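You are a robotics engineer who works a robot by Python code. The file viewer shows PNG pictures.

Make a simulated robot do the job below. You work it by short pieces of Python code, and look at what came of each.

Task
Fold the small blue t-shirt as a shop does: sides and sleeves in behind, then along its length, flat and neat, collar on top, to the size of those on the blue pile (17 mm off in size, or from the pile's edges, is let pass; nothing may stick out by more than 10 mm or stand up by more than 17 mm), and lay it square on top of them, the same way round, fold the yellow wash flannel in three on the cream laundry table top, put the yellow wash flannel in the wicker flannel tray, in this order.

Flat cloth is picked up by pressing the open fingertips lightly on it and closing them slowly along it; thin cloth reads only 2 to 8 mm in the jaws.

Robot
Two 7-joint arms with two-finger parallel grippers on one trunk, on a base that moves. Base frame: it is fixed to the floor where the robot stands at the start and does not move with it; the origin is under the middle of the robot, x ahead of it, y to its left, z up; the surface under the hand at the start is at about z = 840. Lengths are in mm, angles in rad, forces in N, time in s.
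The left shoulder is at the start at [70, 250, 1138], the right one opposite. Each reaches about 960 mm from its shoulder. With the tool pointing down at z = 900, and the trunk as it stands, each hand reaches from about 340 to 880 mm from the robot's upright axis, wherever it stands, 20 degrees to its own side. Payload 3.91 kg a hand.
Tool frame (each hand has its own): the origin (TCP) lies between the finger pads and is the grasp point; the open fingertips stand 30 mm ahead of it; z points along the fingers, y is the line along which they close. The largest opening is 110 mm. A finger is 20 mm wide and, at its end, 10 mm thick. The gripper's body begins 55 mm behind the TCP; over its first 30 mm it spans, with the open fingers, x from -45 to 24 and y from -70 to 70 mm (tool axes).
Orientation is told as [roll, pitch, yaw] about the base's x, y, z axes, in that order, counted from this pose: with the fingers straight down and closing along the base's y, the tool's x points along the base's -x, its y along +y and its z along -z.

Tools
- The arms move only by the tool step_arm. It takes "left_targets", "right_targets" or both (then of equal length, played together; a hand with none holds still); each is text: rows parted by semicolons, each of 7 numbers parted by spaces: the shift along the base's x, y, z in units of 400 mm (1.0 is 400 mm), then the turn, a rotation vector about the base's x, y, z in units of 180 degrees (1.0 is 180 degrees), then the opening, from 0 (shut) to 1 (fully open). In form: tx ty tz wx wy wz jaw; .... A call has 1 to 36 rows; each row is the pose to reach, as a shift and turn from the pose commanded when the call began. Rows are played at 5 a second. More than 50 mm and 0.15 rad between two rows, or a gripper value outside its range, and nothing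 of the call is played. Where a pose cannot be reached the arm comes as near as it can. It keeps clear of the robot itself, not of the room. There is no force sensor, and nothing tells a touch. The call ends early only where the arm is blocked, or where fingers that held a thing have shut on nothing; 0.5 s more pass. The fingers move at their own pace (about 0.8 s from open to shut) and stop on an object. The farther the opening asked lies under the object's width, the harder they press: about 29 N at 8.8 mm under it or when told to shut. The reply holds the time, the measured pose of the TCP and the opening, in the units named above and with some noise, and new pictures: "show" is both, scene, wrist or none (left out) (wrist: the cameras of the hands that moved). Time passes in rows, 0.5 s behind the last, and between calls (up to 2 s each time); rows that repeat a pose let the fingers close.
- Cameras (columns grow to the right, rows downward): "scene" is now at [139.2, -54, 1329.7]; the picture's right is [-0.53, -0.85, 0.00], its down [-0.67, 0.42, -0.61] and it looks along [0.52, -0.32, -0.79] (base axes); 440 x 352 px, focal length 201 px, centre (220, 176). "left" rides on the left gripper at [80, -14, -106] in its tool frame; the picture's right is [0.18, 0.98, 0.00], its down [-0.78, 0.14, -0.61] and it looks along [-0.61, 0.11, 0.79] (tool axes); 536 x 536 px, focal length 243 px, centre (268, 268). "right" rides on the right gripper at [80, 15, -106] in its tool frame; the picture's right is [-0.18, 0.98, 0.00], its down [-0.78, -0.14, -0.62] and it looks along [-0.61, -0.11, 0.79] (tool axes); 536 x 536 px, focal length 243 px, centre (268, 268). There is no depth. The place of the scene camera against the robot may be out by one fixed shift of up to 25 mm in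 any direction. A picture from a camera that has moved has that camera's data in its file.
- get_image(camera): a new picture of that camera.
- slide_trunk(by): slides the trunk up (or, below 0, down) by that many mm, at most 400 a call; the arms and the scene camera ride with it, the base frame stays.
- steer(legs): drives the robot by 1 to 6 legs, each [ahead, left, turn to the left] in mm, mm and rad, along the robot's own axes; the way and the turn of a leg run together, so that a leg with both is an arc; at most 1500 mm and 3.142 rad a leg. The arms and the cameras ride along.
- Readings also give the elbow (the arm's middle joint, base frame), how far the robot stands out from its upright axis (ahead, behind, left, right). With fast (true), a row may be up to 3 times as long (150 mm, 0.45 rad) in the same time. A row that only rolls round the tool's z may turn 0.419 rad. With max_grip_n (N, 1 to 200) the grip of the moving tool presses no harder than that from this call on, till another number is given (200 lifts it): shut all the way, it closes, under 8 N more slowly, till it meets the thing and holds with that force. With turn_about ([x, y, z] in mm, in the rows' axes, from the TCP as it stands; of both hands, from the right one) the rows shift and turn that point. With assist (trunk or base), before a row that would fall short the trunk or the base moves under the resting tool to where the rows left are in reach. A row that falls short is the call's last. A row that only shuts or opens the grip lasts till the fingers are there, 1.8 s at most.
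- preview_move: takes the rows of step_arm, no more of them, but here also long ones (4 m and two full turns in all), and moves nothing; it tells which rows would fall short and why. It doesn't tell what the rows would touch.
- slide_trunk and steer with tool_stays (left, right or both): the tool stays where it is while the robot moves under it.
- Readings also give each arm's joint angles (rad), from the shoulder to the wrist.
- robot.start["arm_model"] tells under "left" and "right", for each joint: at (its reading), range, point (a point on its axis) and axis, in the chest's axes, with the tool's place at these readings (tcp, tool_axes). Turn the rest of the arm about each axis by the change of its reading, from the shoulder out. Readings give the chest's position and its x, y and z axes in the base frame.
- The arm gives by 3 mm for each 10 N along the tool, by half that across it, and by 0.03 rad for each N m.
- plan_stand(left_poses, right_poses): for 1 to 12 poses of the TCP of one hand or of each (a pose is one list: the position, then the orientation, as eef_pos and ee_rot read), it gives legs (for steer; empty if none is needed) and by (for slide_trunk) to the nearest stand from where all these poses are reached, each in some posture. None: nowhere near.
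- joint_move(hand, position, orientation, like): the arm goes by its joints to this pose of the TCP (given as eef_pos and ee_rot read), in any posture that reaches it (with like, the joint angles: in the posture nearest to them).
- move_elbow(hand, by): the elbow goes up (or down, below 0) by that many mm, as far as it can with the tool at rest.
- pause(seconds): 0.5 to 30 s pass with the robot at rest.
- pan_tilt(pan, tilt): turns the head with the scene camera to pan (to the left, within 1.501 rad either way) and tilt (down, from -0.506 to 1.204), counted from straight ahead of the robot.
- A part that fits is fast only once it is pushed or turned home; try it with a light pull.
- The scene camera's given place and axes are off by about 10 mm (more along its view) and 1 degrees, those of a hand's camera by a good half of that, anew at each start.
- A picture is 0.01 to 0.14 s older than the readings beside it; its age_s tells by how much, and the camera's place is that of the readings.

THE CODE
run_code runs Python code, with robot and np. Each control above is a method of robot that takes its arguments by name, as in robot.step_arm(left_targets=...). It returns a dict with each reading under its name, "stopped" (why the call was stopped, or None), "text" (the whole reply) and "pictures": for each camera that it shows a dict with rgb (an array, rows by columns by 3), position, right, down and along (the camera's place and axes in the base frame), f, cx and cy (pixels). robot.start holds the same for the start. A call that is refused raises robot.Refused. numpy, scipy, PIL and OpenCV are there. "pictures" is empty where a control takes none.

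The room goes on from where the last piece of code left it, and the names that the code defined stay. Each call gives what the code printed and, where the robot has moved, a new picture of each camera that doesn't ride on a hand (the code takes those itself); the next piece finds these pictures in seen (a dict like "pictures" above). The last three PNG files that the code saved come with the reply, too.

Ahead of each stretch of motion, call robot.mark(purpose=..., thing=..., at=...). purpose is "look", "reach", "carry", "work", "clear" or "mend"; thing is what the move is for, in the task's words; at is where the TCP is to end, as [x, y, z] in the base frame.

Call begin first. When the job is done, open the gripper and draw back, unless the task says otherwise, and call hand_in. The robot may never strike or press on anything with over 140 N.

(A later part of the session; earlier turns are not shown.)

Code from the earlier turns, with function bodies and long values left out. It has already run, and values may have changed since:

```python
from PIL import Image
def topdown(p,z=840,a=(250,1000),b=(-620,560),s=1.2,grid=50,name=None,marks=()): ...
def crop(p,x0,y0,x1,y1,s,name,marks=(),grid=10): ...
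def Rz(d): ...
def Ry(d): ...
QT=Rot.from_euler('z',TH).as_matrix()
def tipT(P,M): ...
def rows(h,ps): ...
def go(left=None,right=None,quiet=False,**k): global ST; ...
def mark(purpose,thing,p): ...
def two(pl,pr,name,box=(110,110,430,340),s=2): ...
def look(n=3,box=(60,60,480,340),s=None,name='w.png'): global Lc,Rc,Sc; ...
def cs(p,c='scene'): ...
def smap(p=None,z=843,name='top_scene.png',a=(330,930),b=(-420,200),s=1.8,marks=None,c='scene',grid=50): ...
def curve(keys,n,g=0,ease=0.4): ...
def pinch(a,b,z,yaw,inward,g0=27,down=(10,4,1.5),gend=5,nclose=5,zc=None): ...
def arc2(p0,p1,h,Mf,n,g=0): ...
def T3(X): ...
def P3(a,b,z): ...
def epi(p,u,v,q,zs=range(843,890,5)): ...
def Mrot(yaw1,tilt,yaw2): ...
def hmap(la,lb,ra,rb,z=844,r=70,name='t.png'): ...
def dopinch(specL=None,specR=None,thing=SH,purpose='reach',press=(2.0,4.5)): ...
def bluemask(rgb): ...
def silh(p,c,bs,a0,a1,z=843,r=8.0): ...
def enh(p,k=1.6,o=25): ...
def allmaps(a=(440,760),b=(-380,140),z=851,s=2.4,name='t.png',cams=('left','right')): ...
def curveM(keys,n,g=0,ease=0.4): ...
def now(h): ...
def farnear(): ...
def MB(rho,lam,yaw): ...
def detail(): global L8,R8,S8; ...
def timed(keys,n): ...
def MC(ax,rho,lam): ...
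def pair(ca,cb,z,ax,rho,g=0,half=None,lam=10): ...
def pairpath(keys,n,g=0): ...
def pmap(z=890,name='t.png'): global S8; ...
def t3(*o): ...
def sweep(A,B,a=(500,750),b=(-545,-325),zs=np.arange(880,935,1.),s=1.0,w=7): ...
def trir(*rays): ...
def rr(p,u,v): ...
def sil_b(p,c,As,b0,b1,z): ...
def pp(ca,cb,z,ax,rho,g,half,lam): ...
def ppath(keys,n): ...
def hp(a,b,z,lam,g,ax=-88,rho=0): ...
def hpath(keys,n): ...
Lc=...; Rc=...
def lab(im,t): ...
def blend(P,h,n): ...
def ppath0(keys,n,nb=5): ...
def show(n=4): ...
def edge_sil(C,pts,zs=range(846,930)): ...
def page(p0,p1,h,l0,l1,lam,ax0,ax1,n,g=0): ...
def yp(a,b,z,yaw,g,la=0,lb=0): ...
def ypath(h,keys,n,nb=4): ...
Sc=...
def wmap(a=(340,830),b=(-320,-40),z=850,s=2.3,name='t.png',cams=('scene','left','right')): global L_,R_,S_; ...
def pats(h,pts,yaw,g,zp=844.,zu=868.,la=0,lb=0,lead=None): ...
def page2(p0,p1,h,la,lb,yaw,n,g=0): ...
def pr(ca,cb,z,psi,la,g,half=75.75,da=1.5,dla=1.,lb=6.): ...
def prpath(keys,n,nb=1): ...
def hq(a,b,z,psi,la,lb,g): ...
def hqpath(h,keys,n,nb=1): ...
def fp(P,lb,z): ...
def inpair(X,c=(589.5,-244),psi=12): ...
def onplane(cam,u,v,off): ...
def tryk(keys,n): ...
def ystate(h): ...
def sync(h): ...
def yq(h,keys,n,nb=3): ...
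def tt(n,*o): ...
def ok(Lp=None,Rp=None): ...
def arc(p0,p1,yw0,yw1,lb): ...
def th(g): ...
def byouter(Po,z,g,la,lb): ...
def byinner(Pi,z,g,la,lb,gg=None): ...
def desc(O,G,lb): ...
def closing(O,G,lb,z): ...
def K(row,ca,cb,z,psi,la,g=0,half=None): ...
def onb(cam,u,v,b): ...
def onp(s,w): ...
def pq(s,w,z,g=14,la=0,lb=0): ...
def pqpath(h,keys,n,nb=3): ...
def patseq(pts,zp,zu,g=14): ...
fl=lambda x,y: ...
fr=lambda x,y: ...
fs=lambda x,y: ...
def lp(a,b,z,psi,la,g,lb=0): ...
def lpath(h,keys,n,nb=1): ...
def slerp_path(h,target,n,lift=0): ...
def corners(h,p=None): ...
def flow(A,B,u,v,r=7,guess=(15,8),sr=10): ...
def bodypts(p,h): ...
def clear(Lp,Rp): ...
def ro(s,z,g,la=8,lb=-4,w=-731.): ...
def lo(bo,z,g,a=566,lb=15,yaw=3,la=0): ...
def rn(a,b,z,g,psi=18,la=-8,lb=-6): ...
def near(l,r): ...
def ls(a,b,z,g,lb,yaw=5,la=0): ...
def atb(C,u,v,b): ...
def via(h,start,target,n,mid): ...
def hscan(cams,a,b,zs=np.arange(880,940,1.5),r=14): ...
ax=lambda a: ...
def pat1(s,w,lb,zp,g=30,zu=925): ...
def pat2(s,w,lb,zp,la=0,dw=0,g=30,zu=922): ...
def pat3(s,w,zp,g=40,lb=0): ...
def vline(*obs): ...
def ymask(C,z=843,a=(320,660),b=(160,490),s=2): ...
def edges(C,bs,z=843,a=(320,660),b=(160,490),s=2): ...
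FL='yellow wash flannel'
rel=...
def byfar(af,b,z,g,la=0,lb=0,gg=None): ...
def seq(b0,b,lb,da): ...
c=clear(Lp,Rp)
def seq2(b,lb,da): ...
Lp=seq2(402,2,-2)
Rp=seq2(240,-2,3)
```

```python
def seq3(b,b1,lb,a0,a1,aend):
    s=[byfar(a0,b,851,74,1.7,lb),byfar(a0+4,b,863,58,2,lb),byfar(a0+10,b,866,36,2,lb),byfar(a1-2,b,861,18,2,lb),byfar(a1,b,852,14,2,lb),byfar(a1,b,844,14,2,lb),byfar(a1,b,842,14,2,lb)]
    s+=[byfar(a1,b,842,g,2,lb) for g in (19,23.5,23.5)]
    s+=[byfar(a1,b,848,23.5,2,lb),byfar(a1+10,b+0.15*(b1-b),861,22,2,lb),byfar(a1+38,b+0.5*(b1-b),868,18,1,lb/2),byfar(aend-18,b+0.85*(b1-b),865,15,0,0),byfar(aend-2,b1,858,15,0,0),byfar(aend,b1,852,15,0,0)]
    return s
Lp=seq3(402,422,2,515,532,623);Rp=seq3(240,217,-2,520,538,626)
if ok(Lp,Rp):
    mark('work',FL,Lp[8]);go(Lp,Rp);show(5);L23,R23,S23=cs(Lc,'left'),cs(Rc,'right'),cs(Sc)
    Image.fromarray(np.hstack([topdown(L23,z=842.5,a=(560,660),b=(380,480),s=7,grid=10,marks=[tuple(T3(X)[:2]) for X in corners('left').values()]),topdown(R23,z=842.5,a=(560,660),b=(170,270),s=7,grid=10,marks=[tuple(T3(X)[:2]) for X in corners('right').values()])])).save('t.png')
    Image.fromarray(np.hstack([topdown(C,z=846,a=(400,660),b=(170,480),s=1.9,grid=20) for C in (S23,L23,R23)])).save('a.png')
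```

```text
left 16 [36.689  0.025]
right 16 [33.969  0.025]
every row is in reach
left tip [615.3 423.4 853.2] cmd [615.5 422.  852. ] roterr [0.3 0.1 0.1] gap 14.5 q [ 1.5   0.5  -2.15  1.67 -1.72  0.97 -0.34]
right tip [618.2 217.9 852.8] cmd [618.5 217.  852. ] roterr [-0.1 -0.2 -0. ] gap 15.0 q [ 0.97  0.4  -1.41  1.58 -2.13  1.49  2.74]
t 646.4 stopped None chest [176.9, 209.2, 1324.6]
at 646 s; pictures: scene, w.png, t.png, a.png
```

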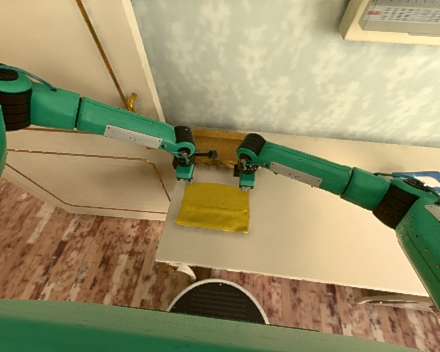

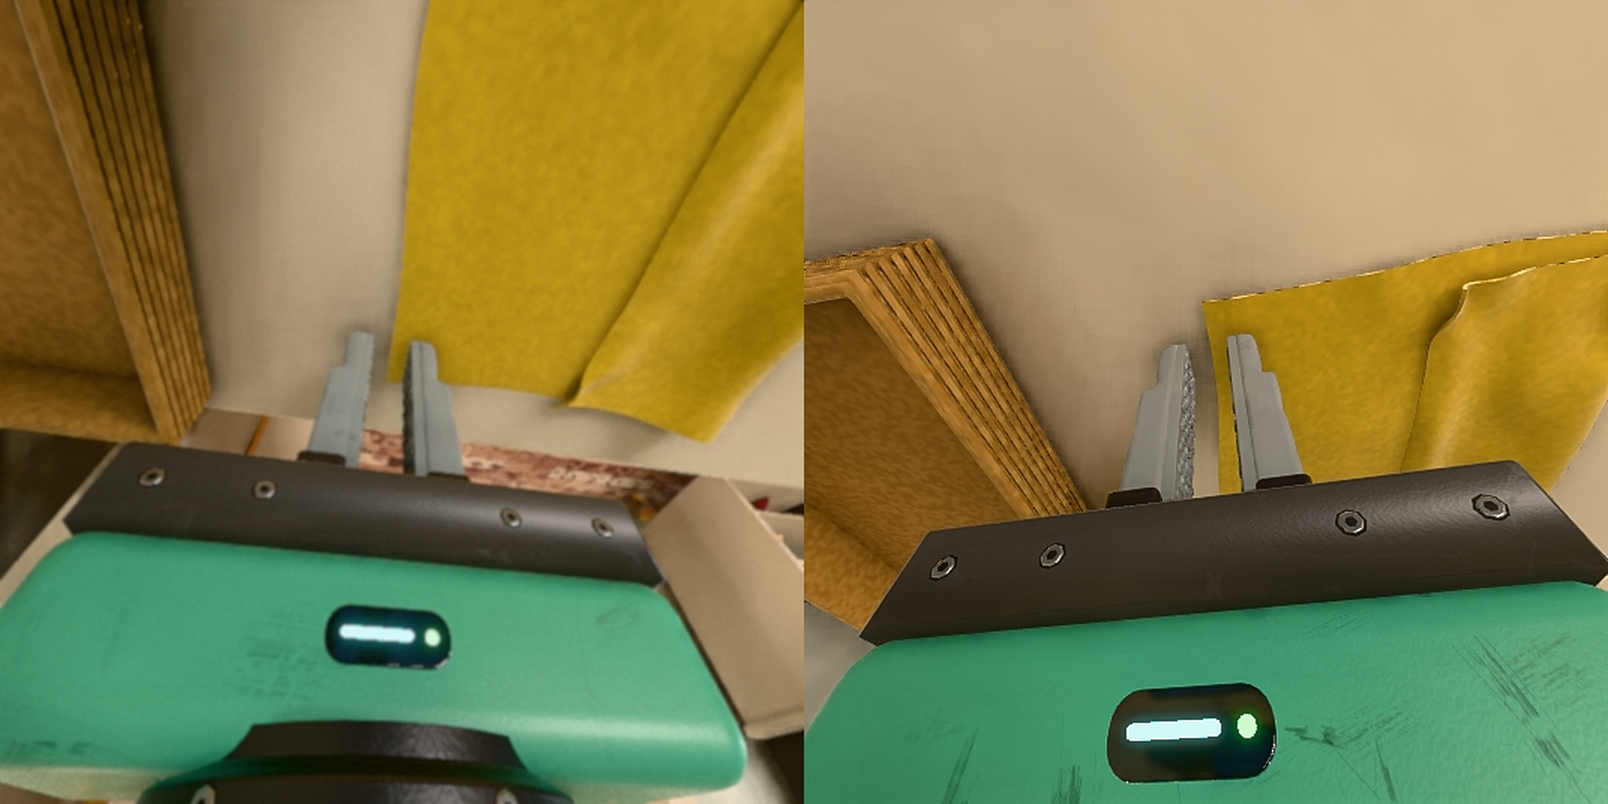

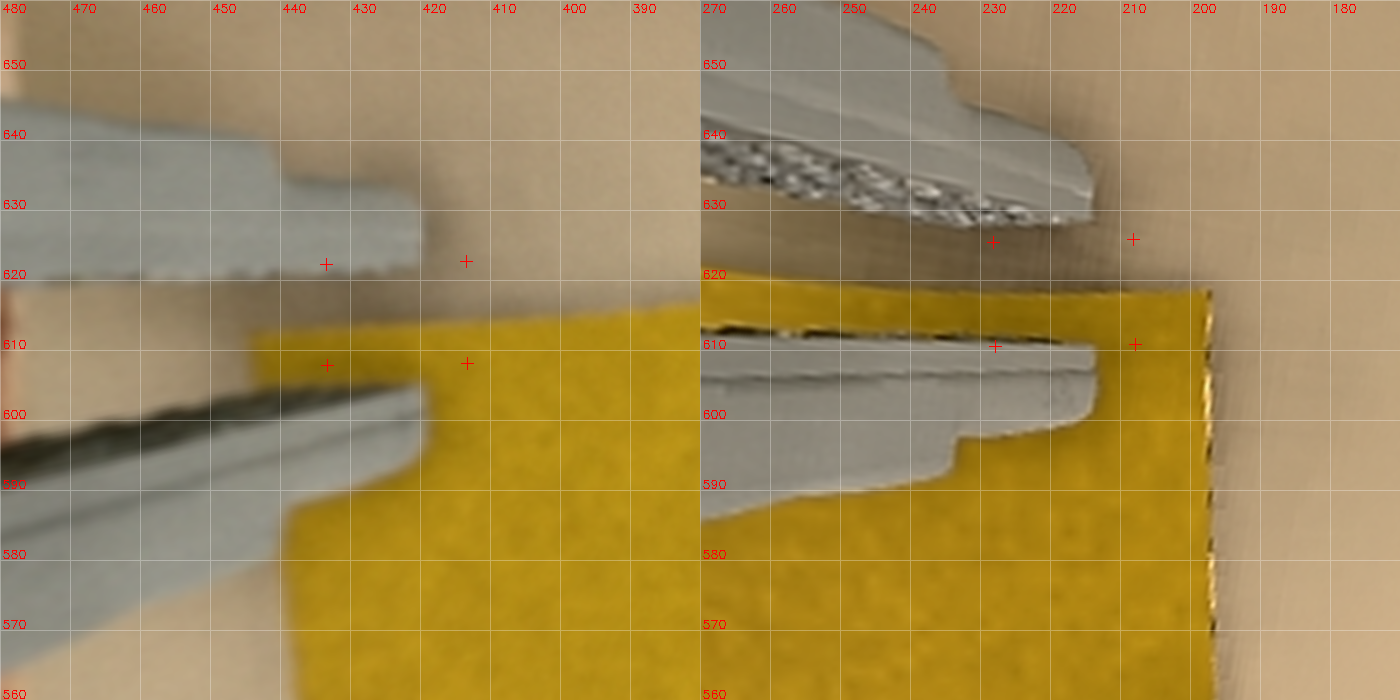

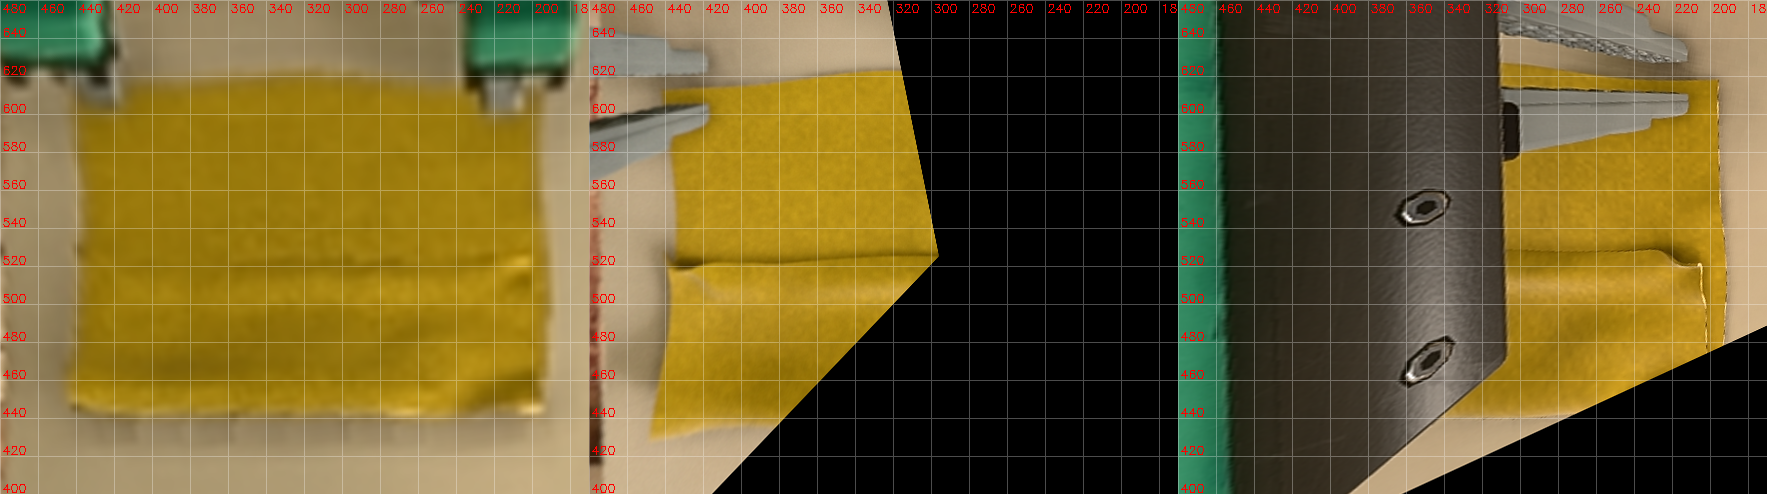

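```python
r=dopinch(dict(a=607.5,b=422,z=840.5,yaw=91,inward=181,g0=24,down=(8,2.5)),dict(a=612,b=217,z=840.5,yaw=91,inward=181,g0=24,down=(8,2.5)),thing=FL,purpose='reach')
look(4);print(sync('left'),sync('right'))
```

```text
left tip [607.3 422.9 844.6] cmd [607.5 422.  840.5] roterr [0.4 0.2 0.1] gap 23.4 q [ 1.48  0.5  -2.16  1.67 -1.74  0.96 -0.32]
right tip [610.8 218.  845.9] cmd [612.  217.  840.5] roterr [-0.1 -0.1  0.1] gap 24.0 q [ 0.96  0.4  -1.42  1.59 -2.14  1.48  2.74]
t 647.3 stopped None chest [175.5, 210.0, 1325.0]
left pressed by 4.1
right pressed by 5.4
left tip [598.5 421.7 844.6] cmd [598.  421.8 840.5] roterr [0.1 0.  0.1] gap 0.0 q [ 1.48  0.51 -2.16  1.7  -1.76  0.96 -0.29]
right tip [602.8 217.9 846. ] cmd [602.5 216.8 842.7] roterr [ 0.2 -0.7 -0. ] gap 1.5 q [ 0.95  0.42 -1.42  1.62 -2.16  1.48  2.76]
t 649.4 stopped None chest [175.8, 209.5, 1324.7]
[598.0014469  421.83420214 840.5       ] [602.5014469  216.83420214 842.70012   ]
at 649 s; pictures: scene, w.png
```

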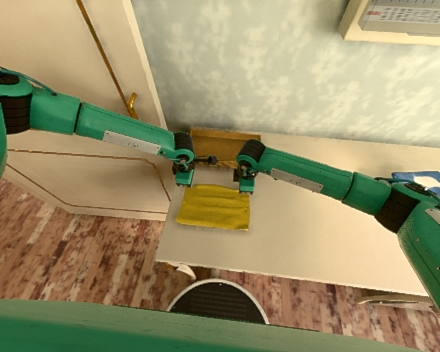

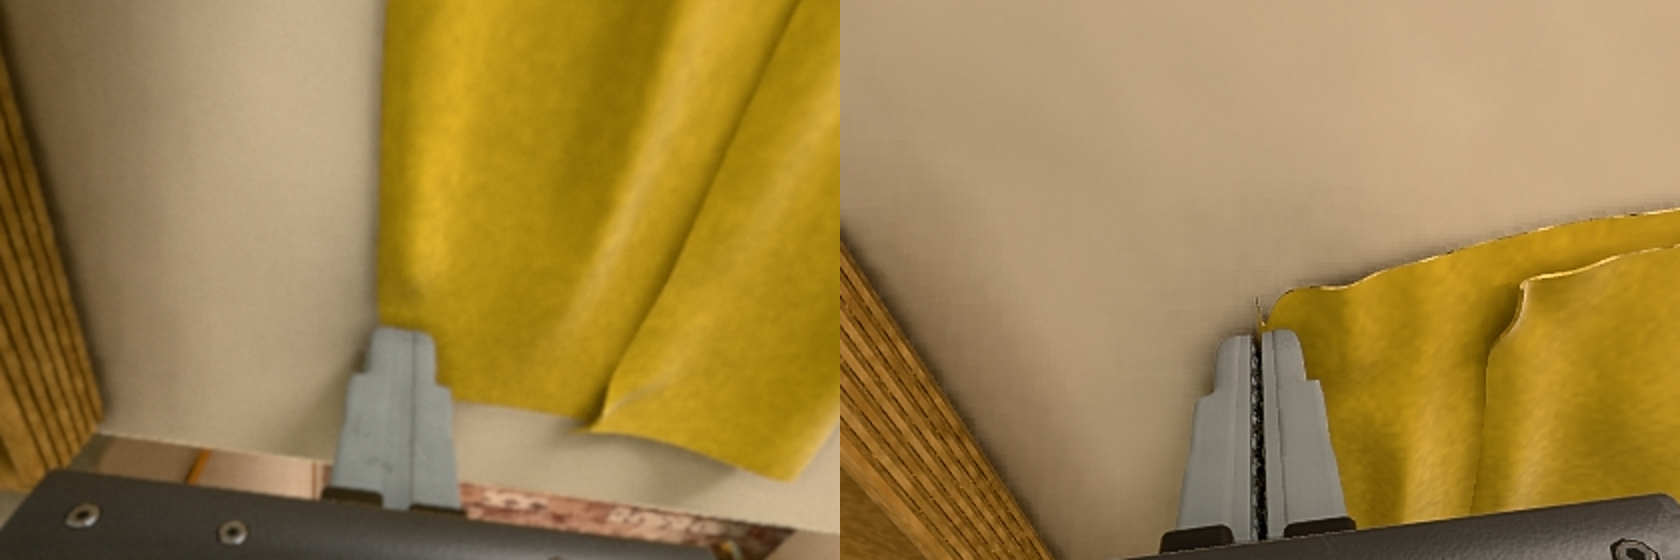

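```python
Lp=[yp(598,422,848,91,0,1,0),yp(599,422,853,91,12,2,0),yp(602,422,854,91,24,2.5,0),yp(603,422,853,91,27,2.5,0)]
if ok(Lp):
    mark('mend',FL,Lp[-1]);go(Lp);look(5);L23=cs(Lc,'left')
    topdown(L23,z=843,a=(520,660),b=(340,480),s=6,grid=10,marks=[tuple(T3(X)[:2]) for X in corners('left').values()],name='t.png')
```

```text
left 4 [7.515 0.017]
every row is in reach
left tip [603.4 422.9 854.4] cmd [603. 422. 853.] roterr [0.2 0.3 0.1] gap 26.6 q [ 1.49  0.5  -2.14  1.67 -1.68  1.   -0.36]
right tip [602.9 217.9 846. ] cmd [602.5 216.8 842.7] roterr [ 0.1 -0.7 -0. ] gap 1.5 q [ 0.95  0.42 -1.42  1.63 -2.15  1.48  2.77]
t 650.5 stopped None chest [176.4, 209.2, 1324.4]
at 651 s; pictures: scene, w.png, t.png
```

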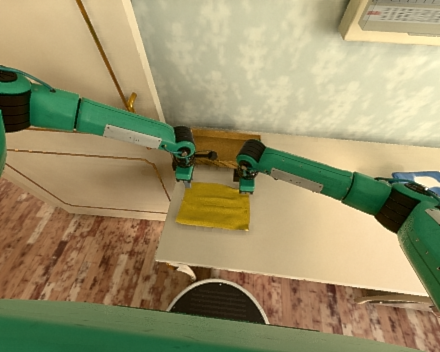

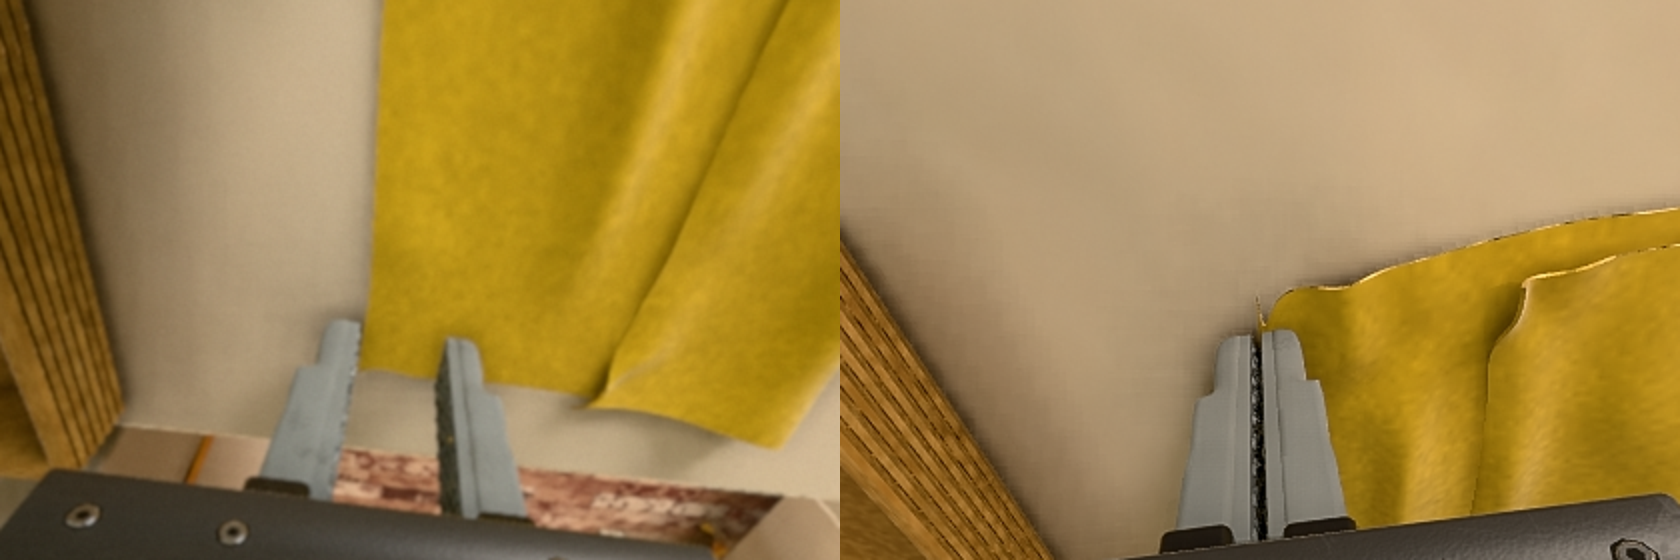

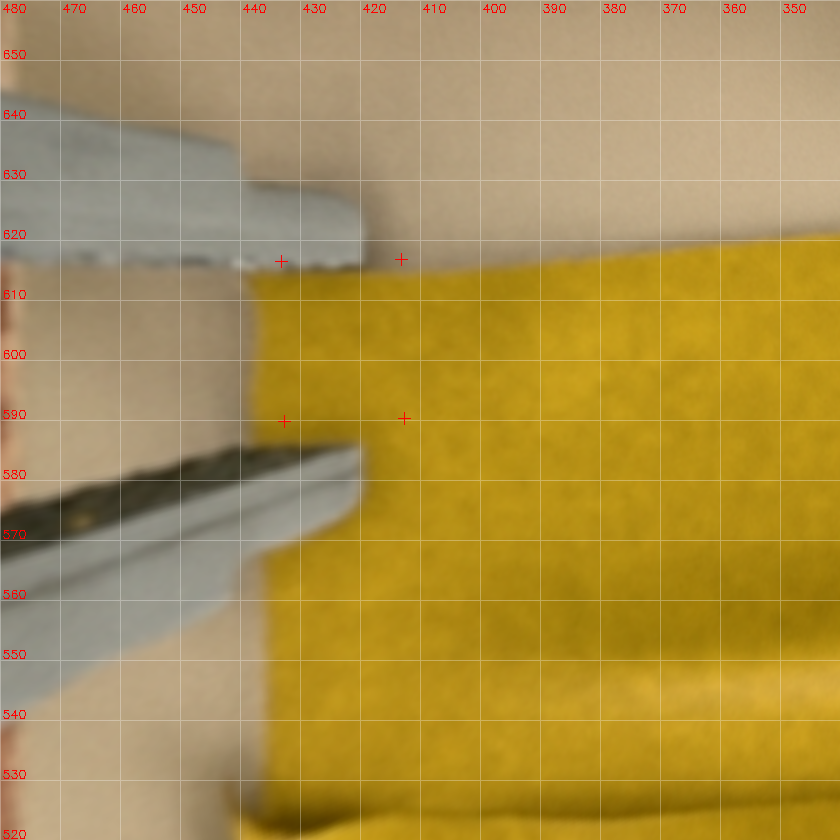

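```python
r=dopinch(dict(a=607.5,b=418.5,z=841,yaw=Ry(2.5)@Rz(91),inward=181,g0=26,down=(8,2.5)),None,thing=FL,purpose='mend')
look(4);print(sync('left'),sync('right'))
```

```text
left tip [607.6 419.2 844. ] cmd [607.5 418.5 841. ] roterr [0.2 0.2 0.1] gap 26.6 q [ 1.47  0.48 -2.14  1.64 -1.68  0.99 -0.37]
right tip [602.8 217.8 846. ] cmd [602.5 216.8 842.7] roterr [ 0.1 -0.7 -0. ] gap 1.5 q [ 0.95  0.42 -1.42  1.62 -2.16  1.48  2.77]
t 651.5 stopped None chest [176.0, 209.5, 1324.6]
left pressed by 3.0
left tip [597.5 418.8 844.7] cmd [597.  418.3 841. ] roterr [0.2 0.3 0.1] gap 2.5 q [ 1.47  0.5  -2.14  1.67 -1.7   0.99 -0.34]
right tip [602.9 217.9 846. ] cmd [602.5 216.8 842.7] roterr [ 0.1 -0.7 -0. ] gap 1.5 q [ 0.95  0.42 -1.42  1.62 -2.16  1.48  2.77]
t 653.3 stopped None chest [176.0, 209.3, 1324.5]
[597.0015992  418.31674973 841.        ] [602.5014469  216.83420214 842.70012   ]
at 653 s; pictures: scene, w.png
```

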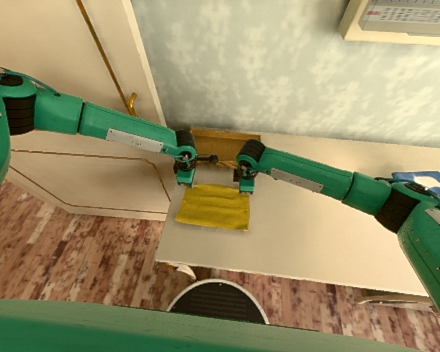

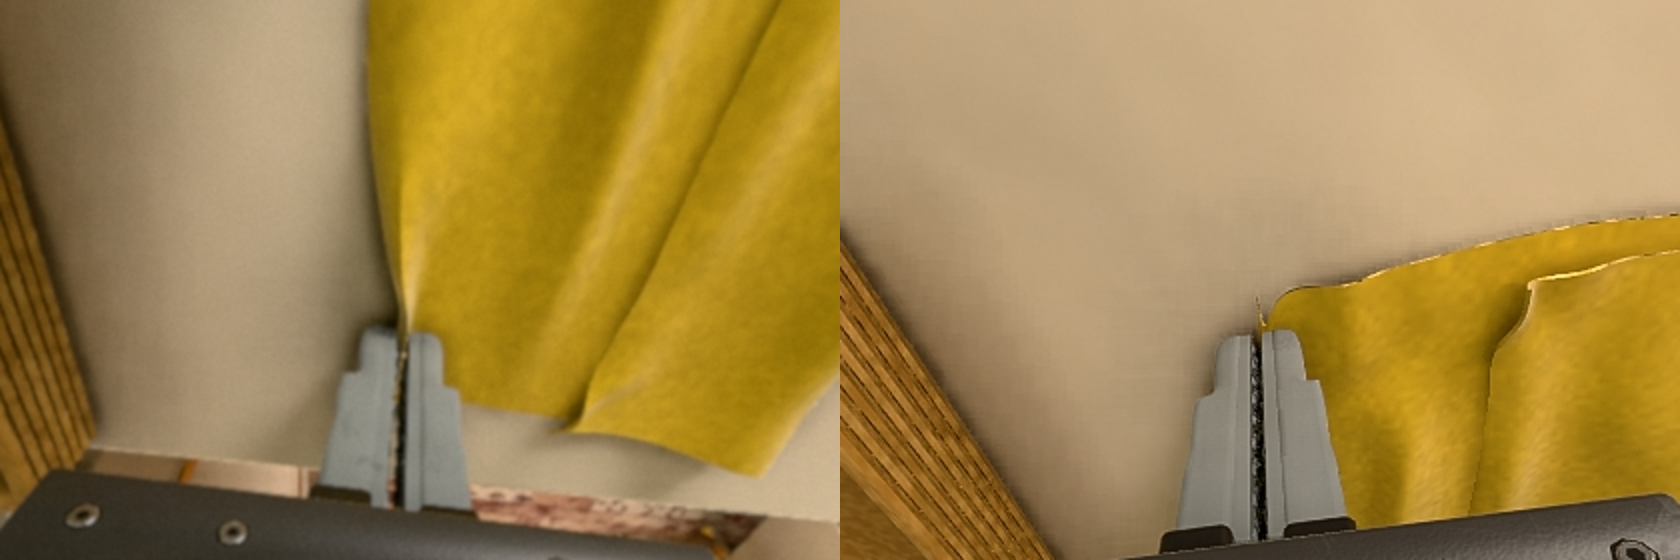

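```python
la2=([0,0.3,0.6,1],[1,-3,-18,-38])
AL=page2((597,418.3,844),(468,422,860),43,la2,0,91,14);AR=page2((602.5,216.8,845),(474,217,860),43,la2,0,91,14)
for p in AL: print(tipT(p[0],p[1]).round(),end=' ')
if ok(AL[1:],AR[1:]):
    mark('work',FL,AL[-1]);go(AL[1:],AR[1:]);look(5);L24,R24,S24=cs(Lc,'left'),cs(Rc,'right'),cs(Sc)
    Image.fromarray(np.hstack([topdown(C,z=850,a=(400,600),b=(170,480),s=1.9,grid=20) for C in (S24,L24,R24)])).save('t.png')
    Image.fromarray(crop(Rc,170,140,340,270,7,None)).save('b.png')
```

```text
[597. 418. 844.] [596. 418. 851.] [593. 418. 860.] [588. 419. 869.] [579. 419. 878.] [566. 419. 886.] [550. 420. 892.] [532. 420. 895.] [515. 421. 895.] [499. 421. 892.] [486. 421. 886.] [477. 422. 879.] [472. 422. 872.] [469. 422. 866.] [468. 422. 860.] left 14 [19.901  0.076]
right 14 [19.816  0.076]
left hand would fall short: row 13, 14 (row 13: joint 3, 5 at its end (1 is at the shoulder); short by 5.0 mm and 0.035 rad; another posture of the arm reaches the last pose; with assist the robot looks for a place from which the rows are in reach)
right hand would fall short: row 11, 12, 13, 14 (row 11: joint 5, 7 at its end (1 is at the shoulder); short by 14.0 mm and 0.07 rad; another posture of the arm reaches the last pose; with assist the robot looks for a place from which the rows are in reach)
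at 653 s; pictures: scene
```

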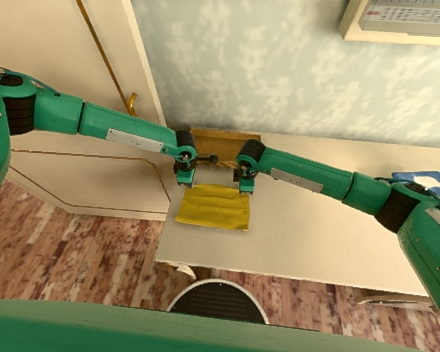

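```python
def arc3(p0,p1,h,la1,y1,lb1,n=14,la0=1):
    P=page2(p0,p1,h,([0,1],[0,0]),0,91,n);out=[]
    for i,p in enumerate(P):
        s=i/n;t=tipT(p[0],p[1]);k=np.interp(s,[0,.25,1],[0,.1,1]);out.append(yp(*t,91+(y1-91)*k,0,la0+(la1-la0)*k,lb1*k))
    return out
for la1,y1,lb1 in [(-22,91,0),(-25,91,-8),(-30,91,-12),(-28,97,-6),(-30,100,0)]:
    AL=arc3((597,418.3,844),(468,422,859),43,max(la1,-28),91,0,la0=2.5);AR=arc3((602.5,216.8,845),(474,217,859),43,la1,y1,lb1,la0=0)
    ex=lambda A:[A[-1][:0]+yp(*(tipT(*A[-1][:2])+[-32,0,0]),91,0,0,0)[:0]] and [(A[-1][0]+QT@np.array([-32,0,0.]),A[-1][1],20)]
    r=robot.preview_move(left_targets=rows('left',AL[1:]+ex(AL)),right_targets=rows('right',AR[1:]+ex(AR)));print(la1,y1,lb1,r['text'][:330])
```

```text
-22 91 0 right hand would fall short: row 15 (row 15: joint 5, 7 at its end (1 is at the shoulder); short by 23.0 mm and 0.017 rad; another posture of the arm reaches the last pose; with assist the robot looks for a place from which the rows are in reach)
-25 91 -8 right hand would fall short: row 14, 15 (row 14: joint 5, 7 at its end (1 is at the shoulder); short by 4.0 mm and 0.017 rad; another posture of the arm reaches the last pose; with assist the robot looks for a place from which the rows are in reach)
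-30 91 -12 right hand would fall short: row 13, 14, 15 (row 13: joint 5, 7 at its end (1 is at the shoulder); short by 9.0 mm and 0.052 rad; another posture of the arm reaches the last pose; with assist the robot looks for a place from which the rows are in reach)
-28 97 -6 right hand would fall short: row 14, 15 (row 14: joint 5, 7 at its end (1 is at the shoulder); short by 8.0 mm and 0.052 rad; another posture of the arm reaches the last pose; with assist the robot looks for a place from which the rows are in reach)
-30 100 0 right hand would fall short: row 13, 14, 15 (row 13: joint 5, 7 at its end (1 is at the shoulder); short by 5.0 mm and 0.035 rad; another posture of the arm reaches the last pose; with assist the robot looks for a place from which the rows are in reach)
at 653 s; pictures: scene
```

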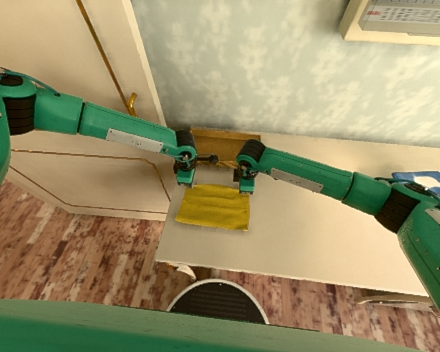

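```python
AL=arc3((597,418.3,844),(468,422,860),43,-24,91,0,la0=2.5);AR=arc3((602.5,216.8,845),(474,217,860),43,-21,91,0,la0=0)
if ok(AL[1:],AR[1:]):
    mark('work',FL,AL[-1]);go(AL[1:],AR[1:]);look(5);L24,R24,S24=cs(Lc,'left'),cs(Rc,'right'),cs(Sc)
    Image.fromarray(np.hstack([topdown(C,z=850,a=(400,600),b=(170,480),s=1.9,grid=20) for C in (S24,L24,R24)])).save('t.png')
    Image.fromarray(crop(Rc,170,140,340,270,7,None)).save('b.png')
```

```text
left 14 [18.886  0.04 ]
right 14 [18.559  0.031]
every row is in reach
left tip [467.9 422.8 861. ] cmd [468. 422. 860.] roterr [0.  0.2 0.3] gap 2.5 q [ 1.33  0.62 -2.23  2.25 -2.71  1.28  0.45]
right tip [474.  217.6 861.2] cmd [474. 217. 860.] roterr [ 0.1 -0.1  0.2] gap 1.3 q [ 0.61  0.49 -1.39  2.13 -2.83  1.68  3.01]
t 656.8 stopped None chest [175.6, 209.7, 1324.5]
at 657 s; pictures: scene, w.png, t.png, b.png
```

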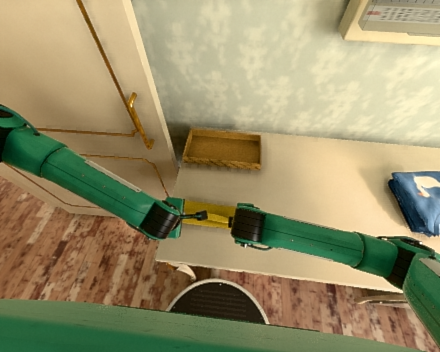

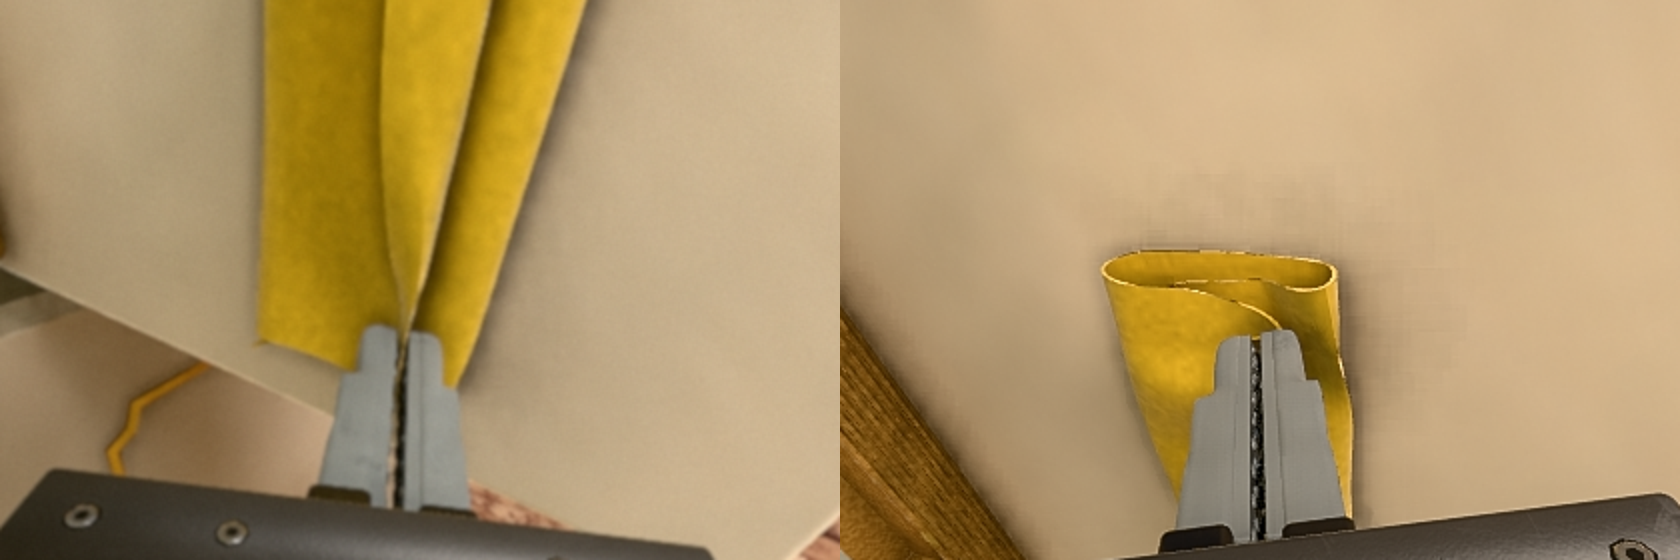

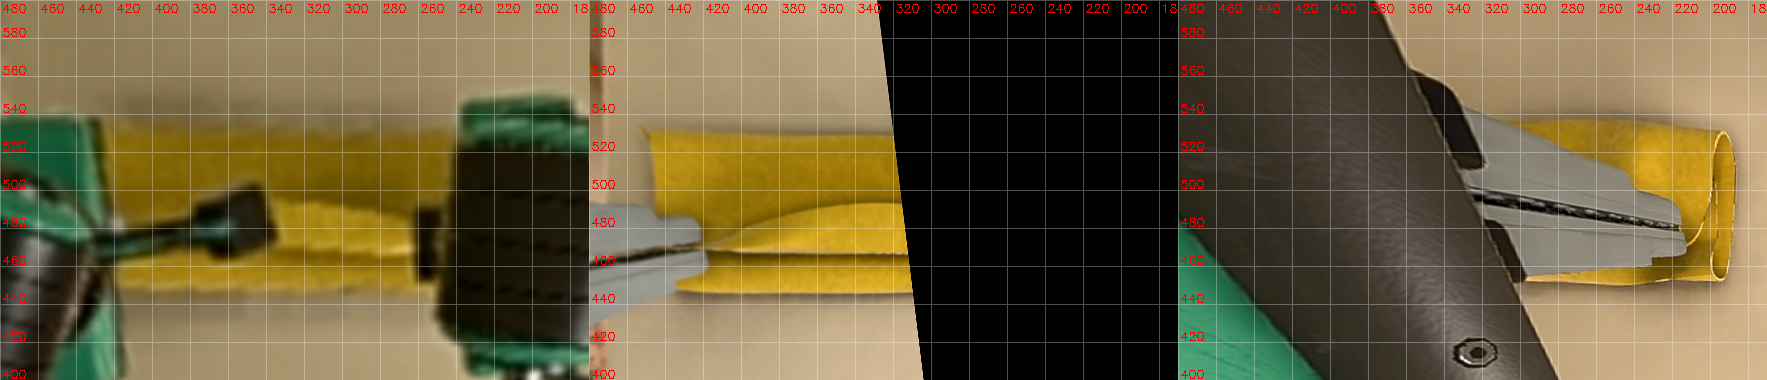

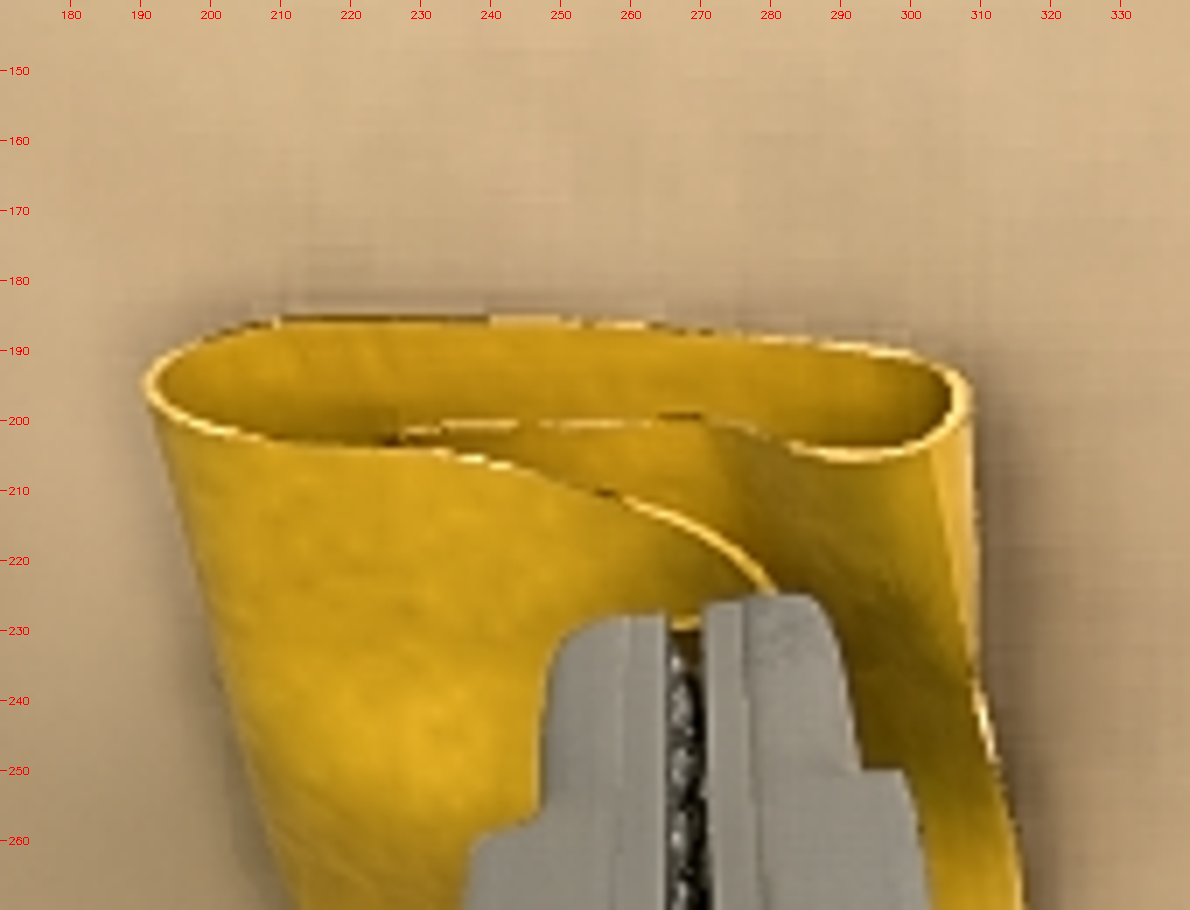

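```python
ksL=[(466,860,-23,0),(463,860,-22,0),(463,861,-21,12),(459,863,-18,20),(451,868,-13,22),(446,877,-7,24),(446,885,-2,26)]
ksR=[(470,860,-19,0),(466,860,-18,0),(466,861,-17,12),(462,863,-14,20),(454,868,-10,22),(450,877,-5,24),(450,885,-2,26)]
Lp=[yp(a_,422.5-max(0,i-3)*2,z_,91,g_,la_,0) for i,(a_,z_,la_,g_) in enumerate(ksL)];Rp=[yp(a_,216.5+max(0,i-3)*3,z_,91,g_,la_,0) for i,(a_,z_,la_,g_) in enumerate(ksR)]
if ok(Lp,Rp):
    mark('clear',FL,Lp[-1]);go(Lp,Rp);show(5);L24,R24,S24=cs(Lc,'left'),cs(Rc,'right'),cs(Sc)
    Image.fromarray(np.hstack([topdown(C,z=850,a=(400,600),b=(170,480),s=1.9,grid=20) for C in (S24,L24,R24)])).save('t.png')
    Image.fromarray(crop(Rc,150,140,340,290,6,None)).save('b.png')
```

```text
left 7 [9.937 0.105]
right 7 [9.912 0.087]
every row is in reach
left tip [446.4 417.1 886.4] cmd [446.  416.5 885. ] roterr [0.3 0.1 0.1] gap 25.5 q [ 1.48  0.62 -2.17  2.2  -2.1   1.12  0.17]
right tip [449.3 226.6 886. ] cmd [450.  225.5 885. ] roterr [ 0.  -0.5  0.1] gap 24.1 q [ 0.62  0.43 -1.24  2.09 -2.43  1.82  2.96]
t 659.0 stopped None chest [175.8, 209.8, 1324.4]
at 659 s; pictures: scene, w.png, t.png, b.png
```

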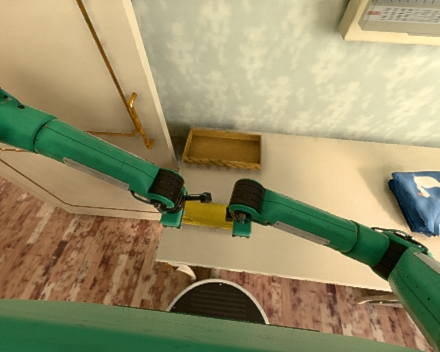

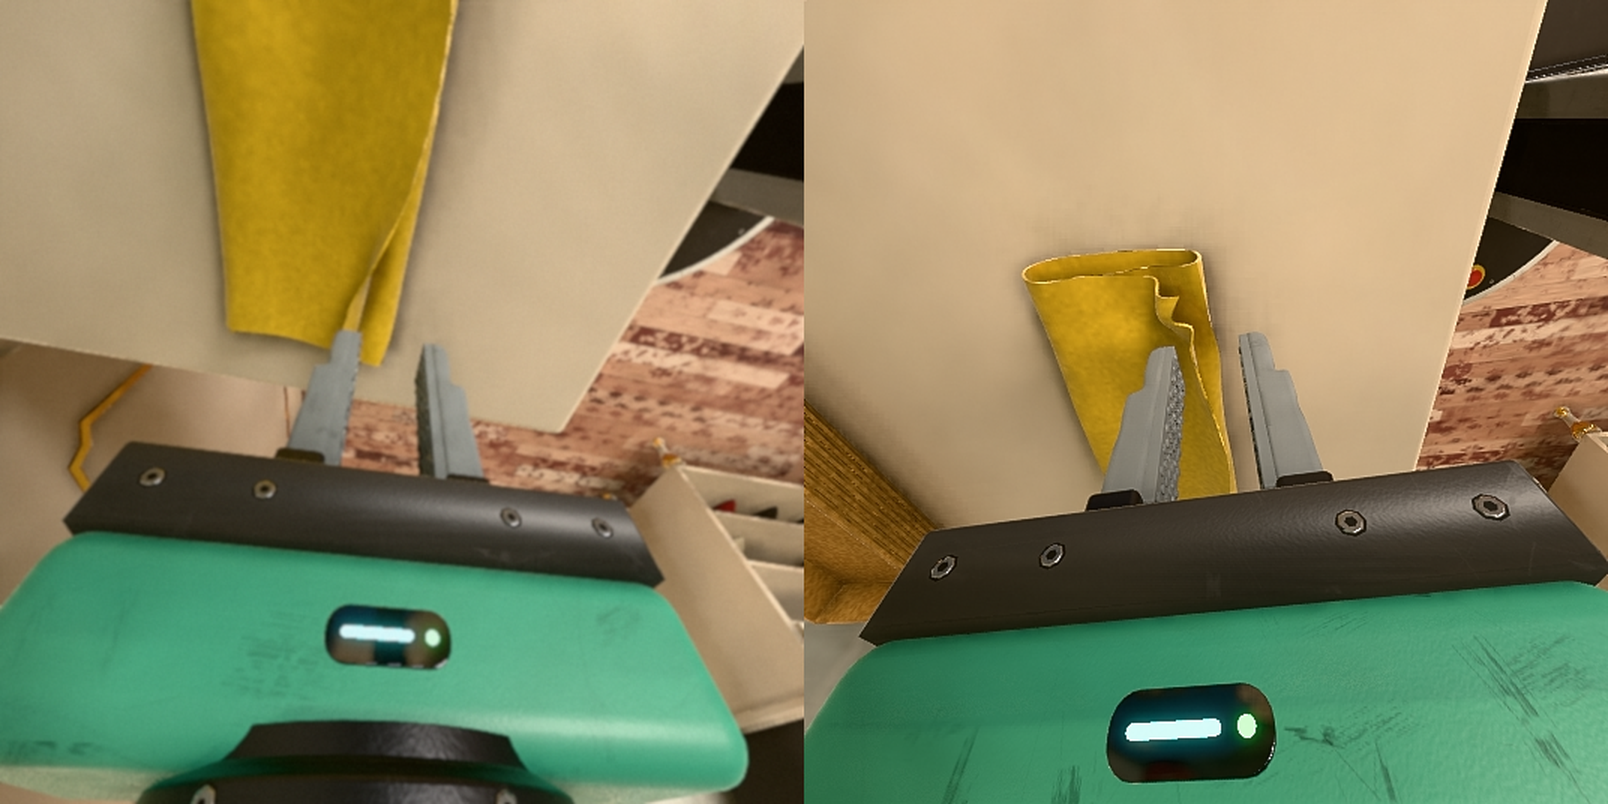

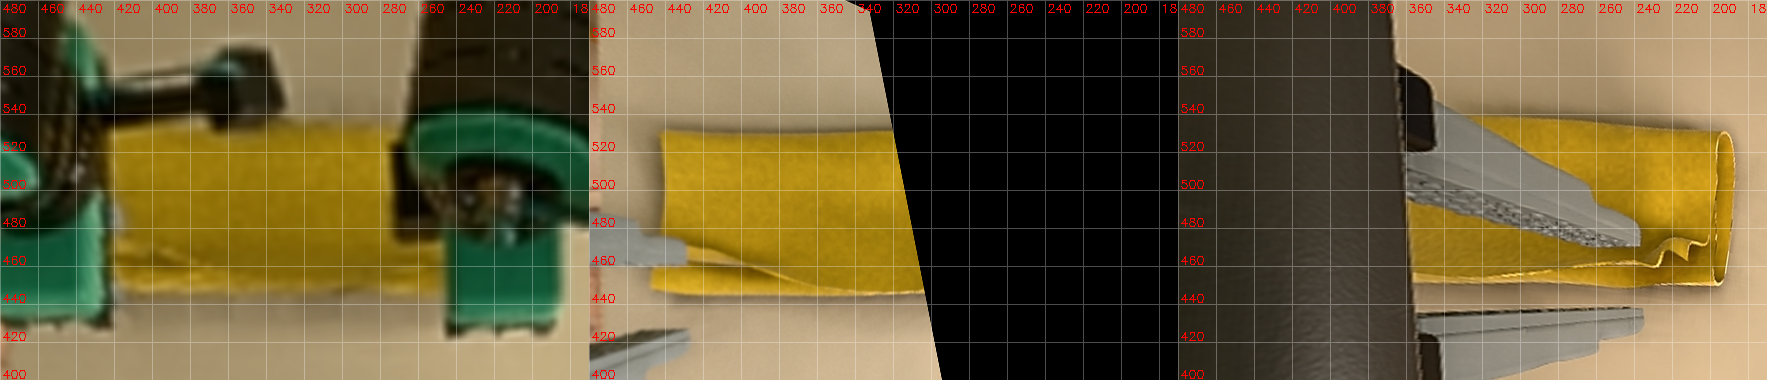

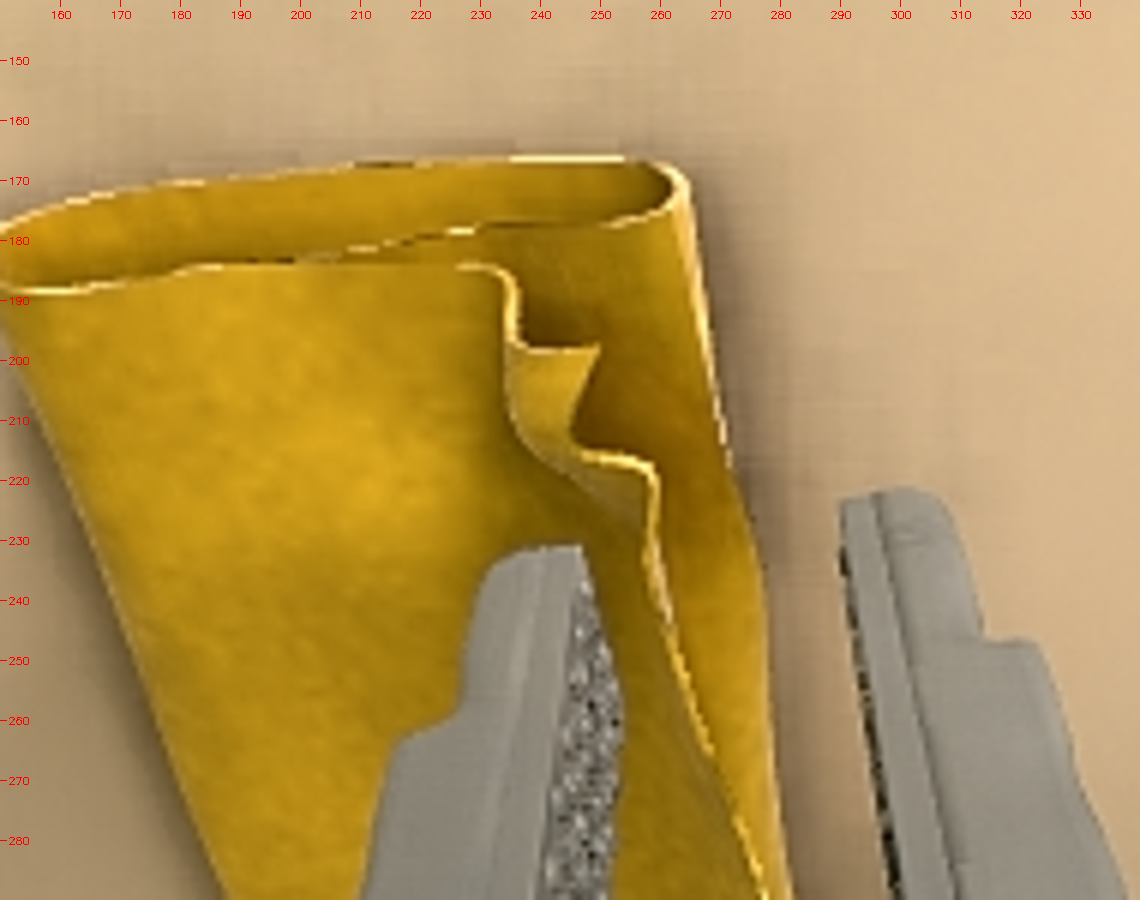

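```python
import inspect
show(4)
ims=[topdown(cs(C,n),845,(400,600),(150,490),3,20) for C,n in ((Lc,'left'),(Rc,'right'))]
Image.fromarray(np.vstack(ims)).save('td.png')
Image.fromarray(Sc['rgb']).resize((1320,1056),Image.LANCZOS).save('sc.png')
```

```text
at 659 s; pictures: w.png, td.png, sc.png
```

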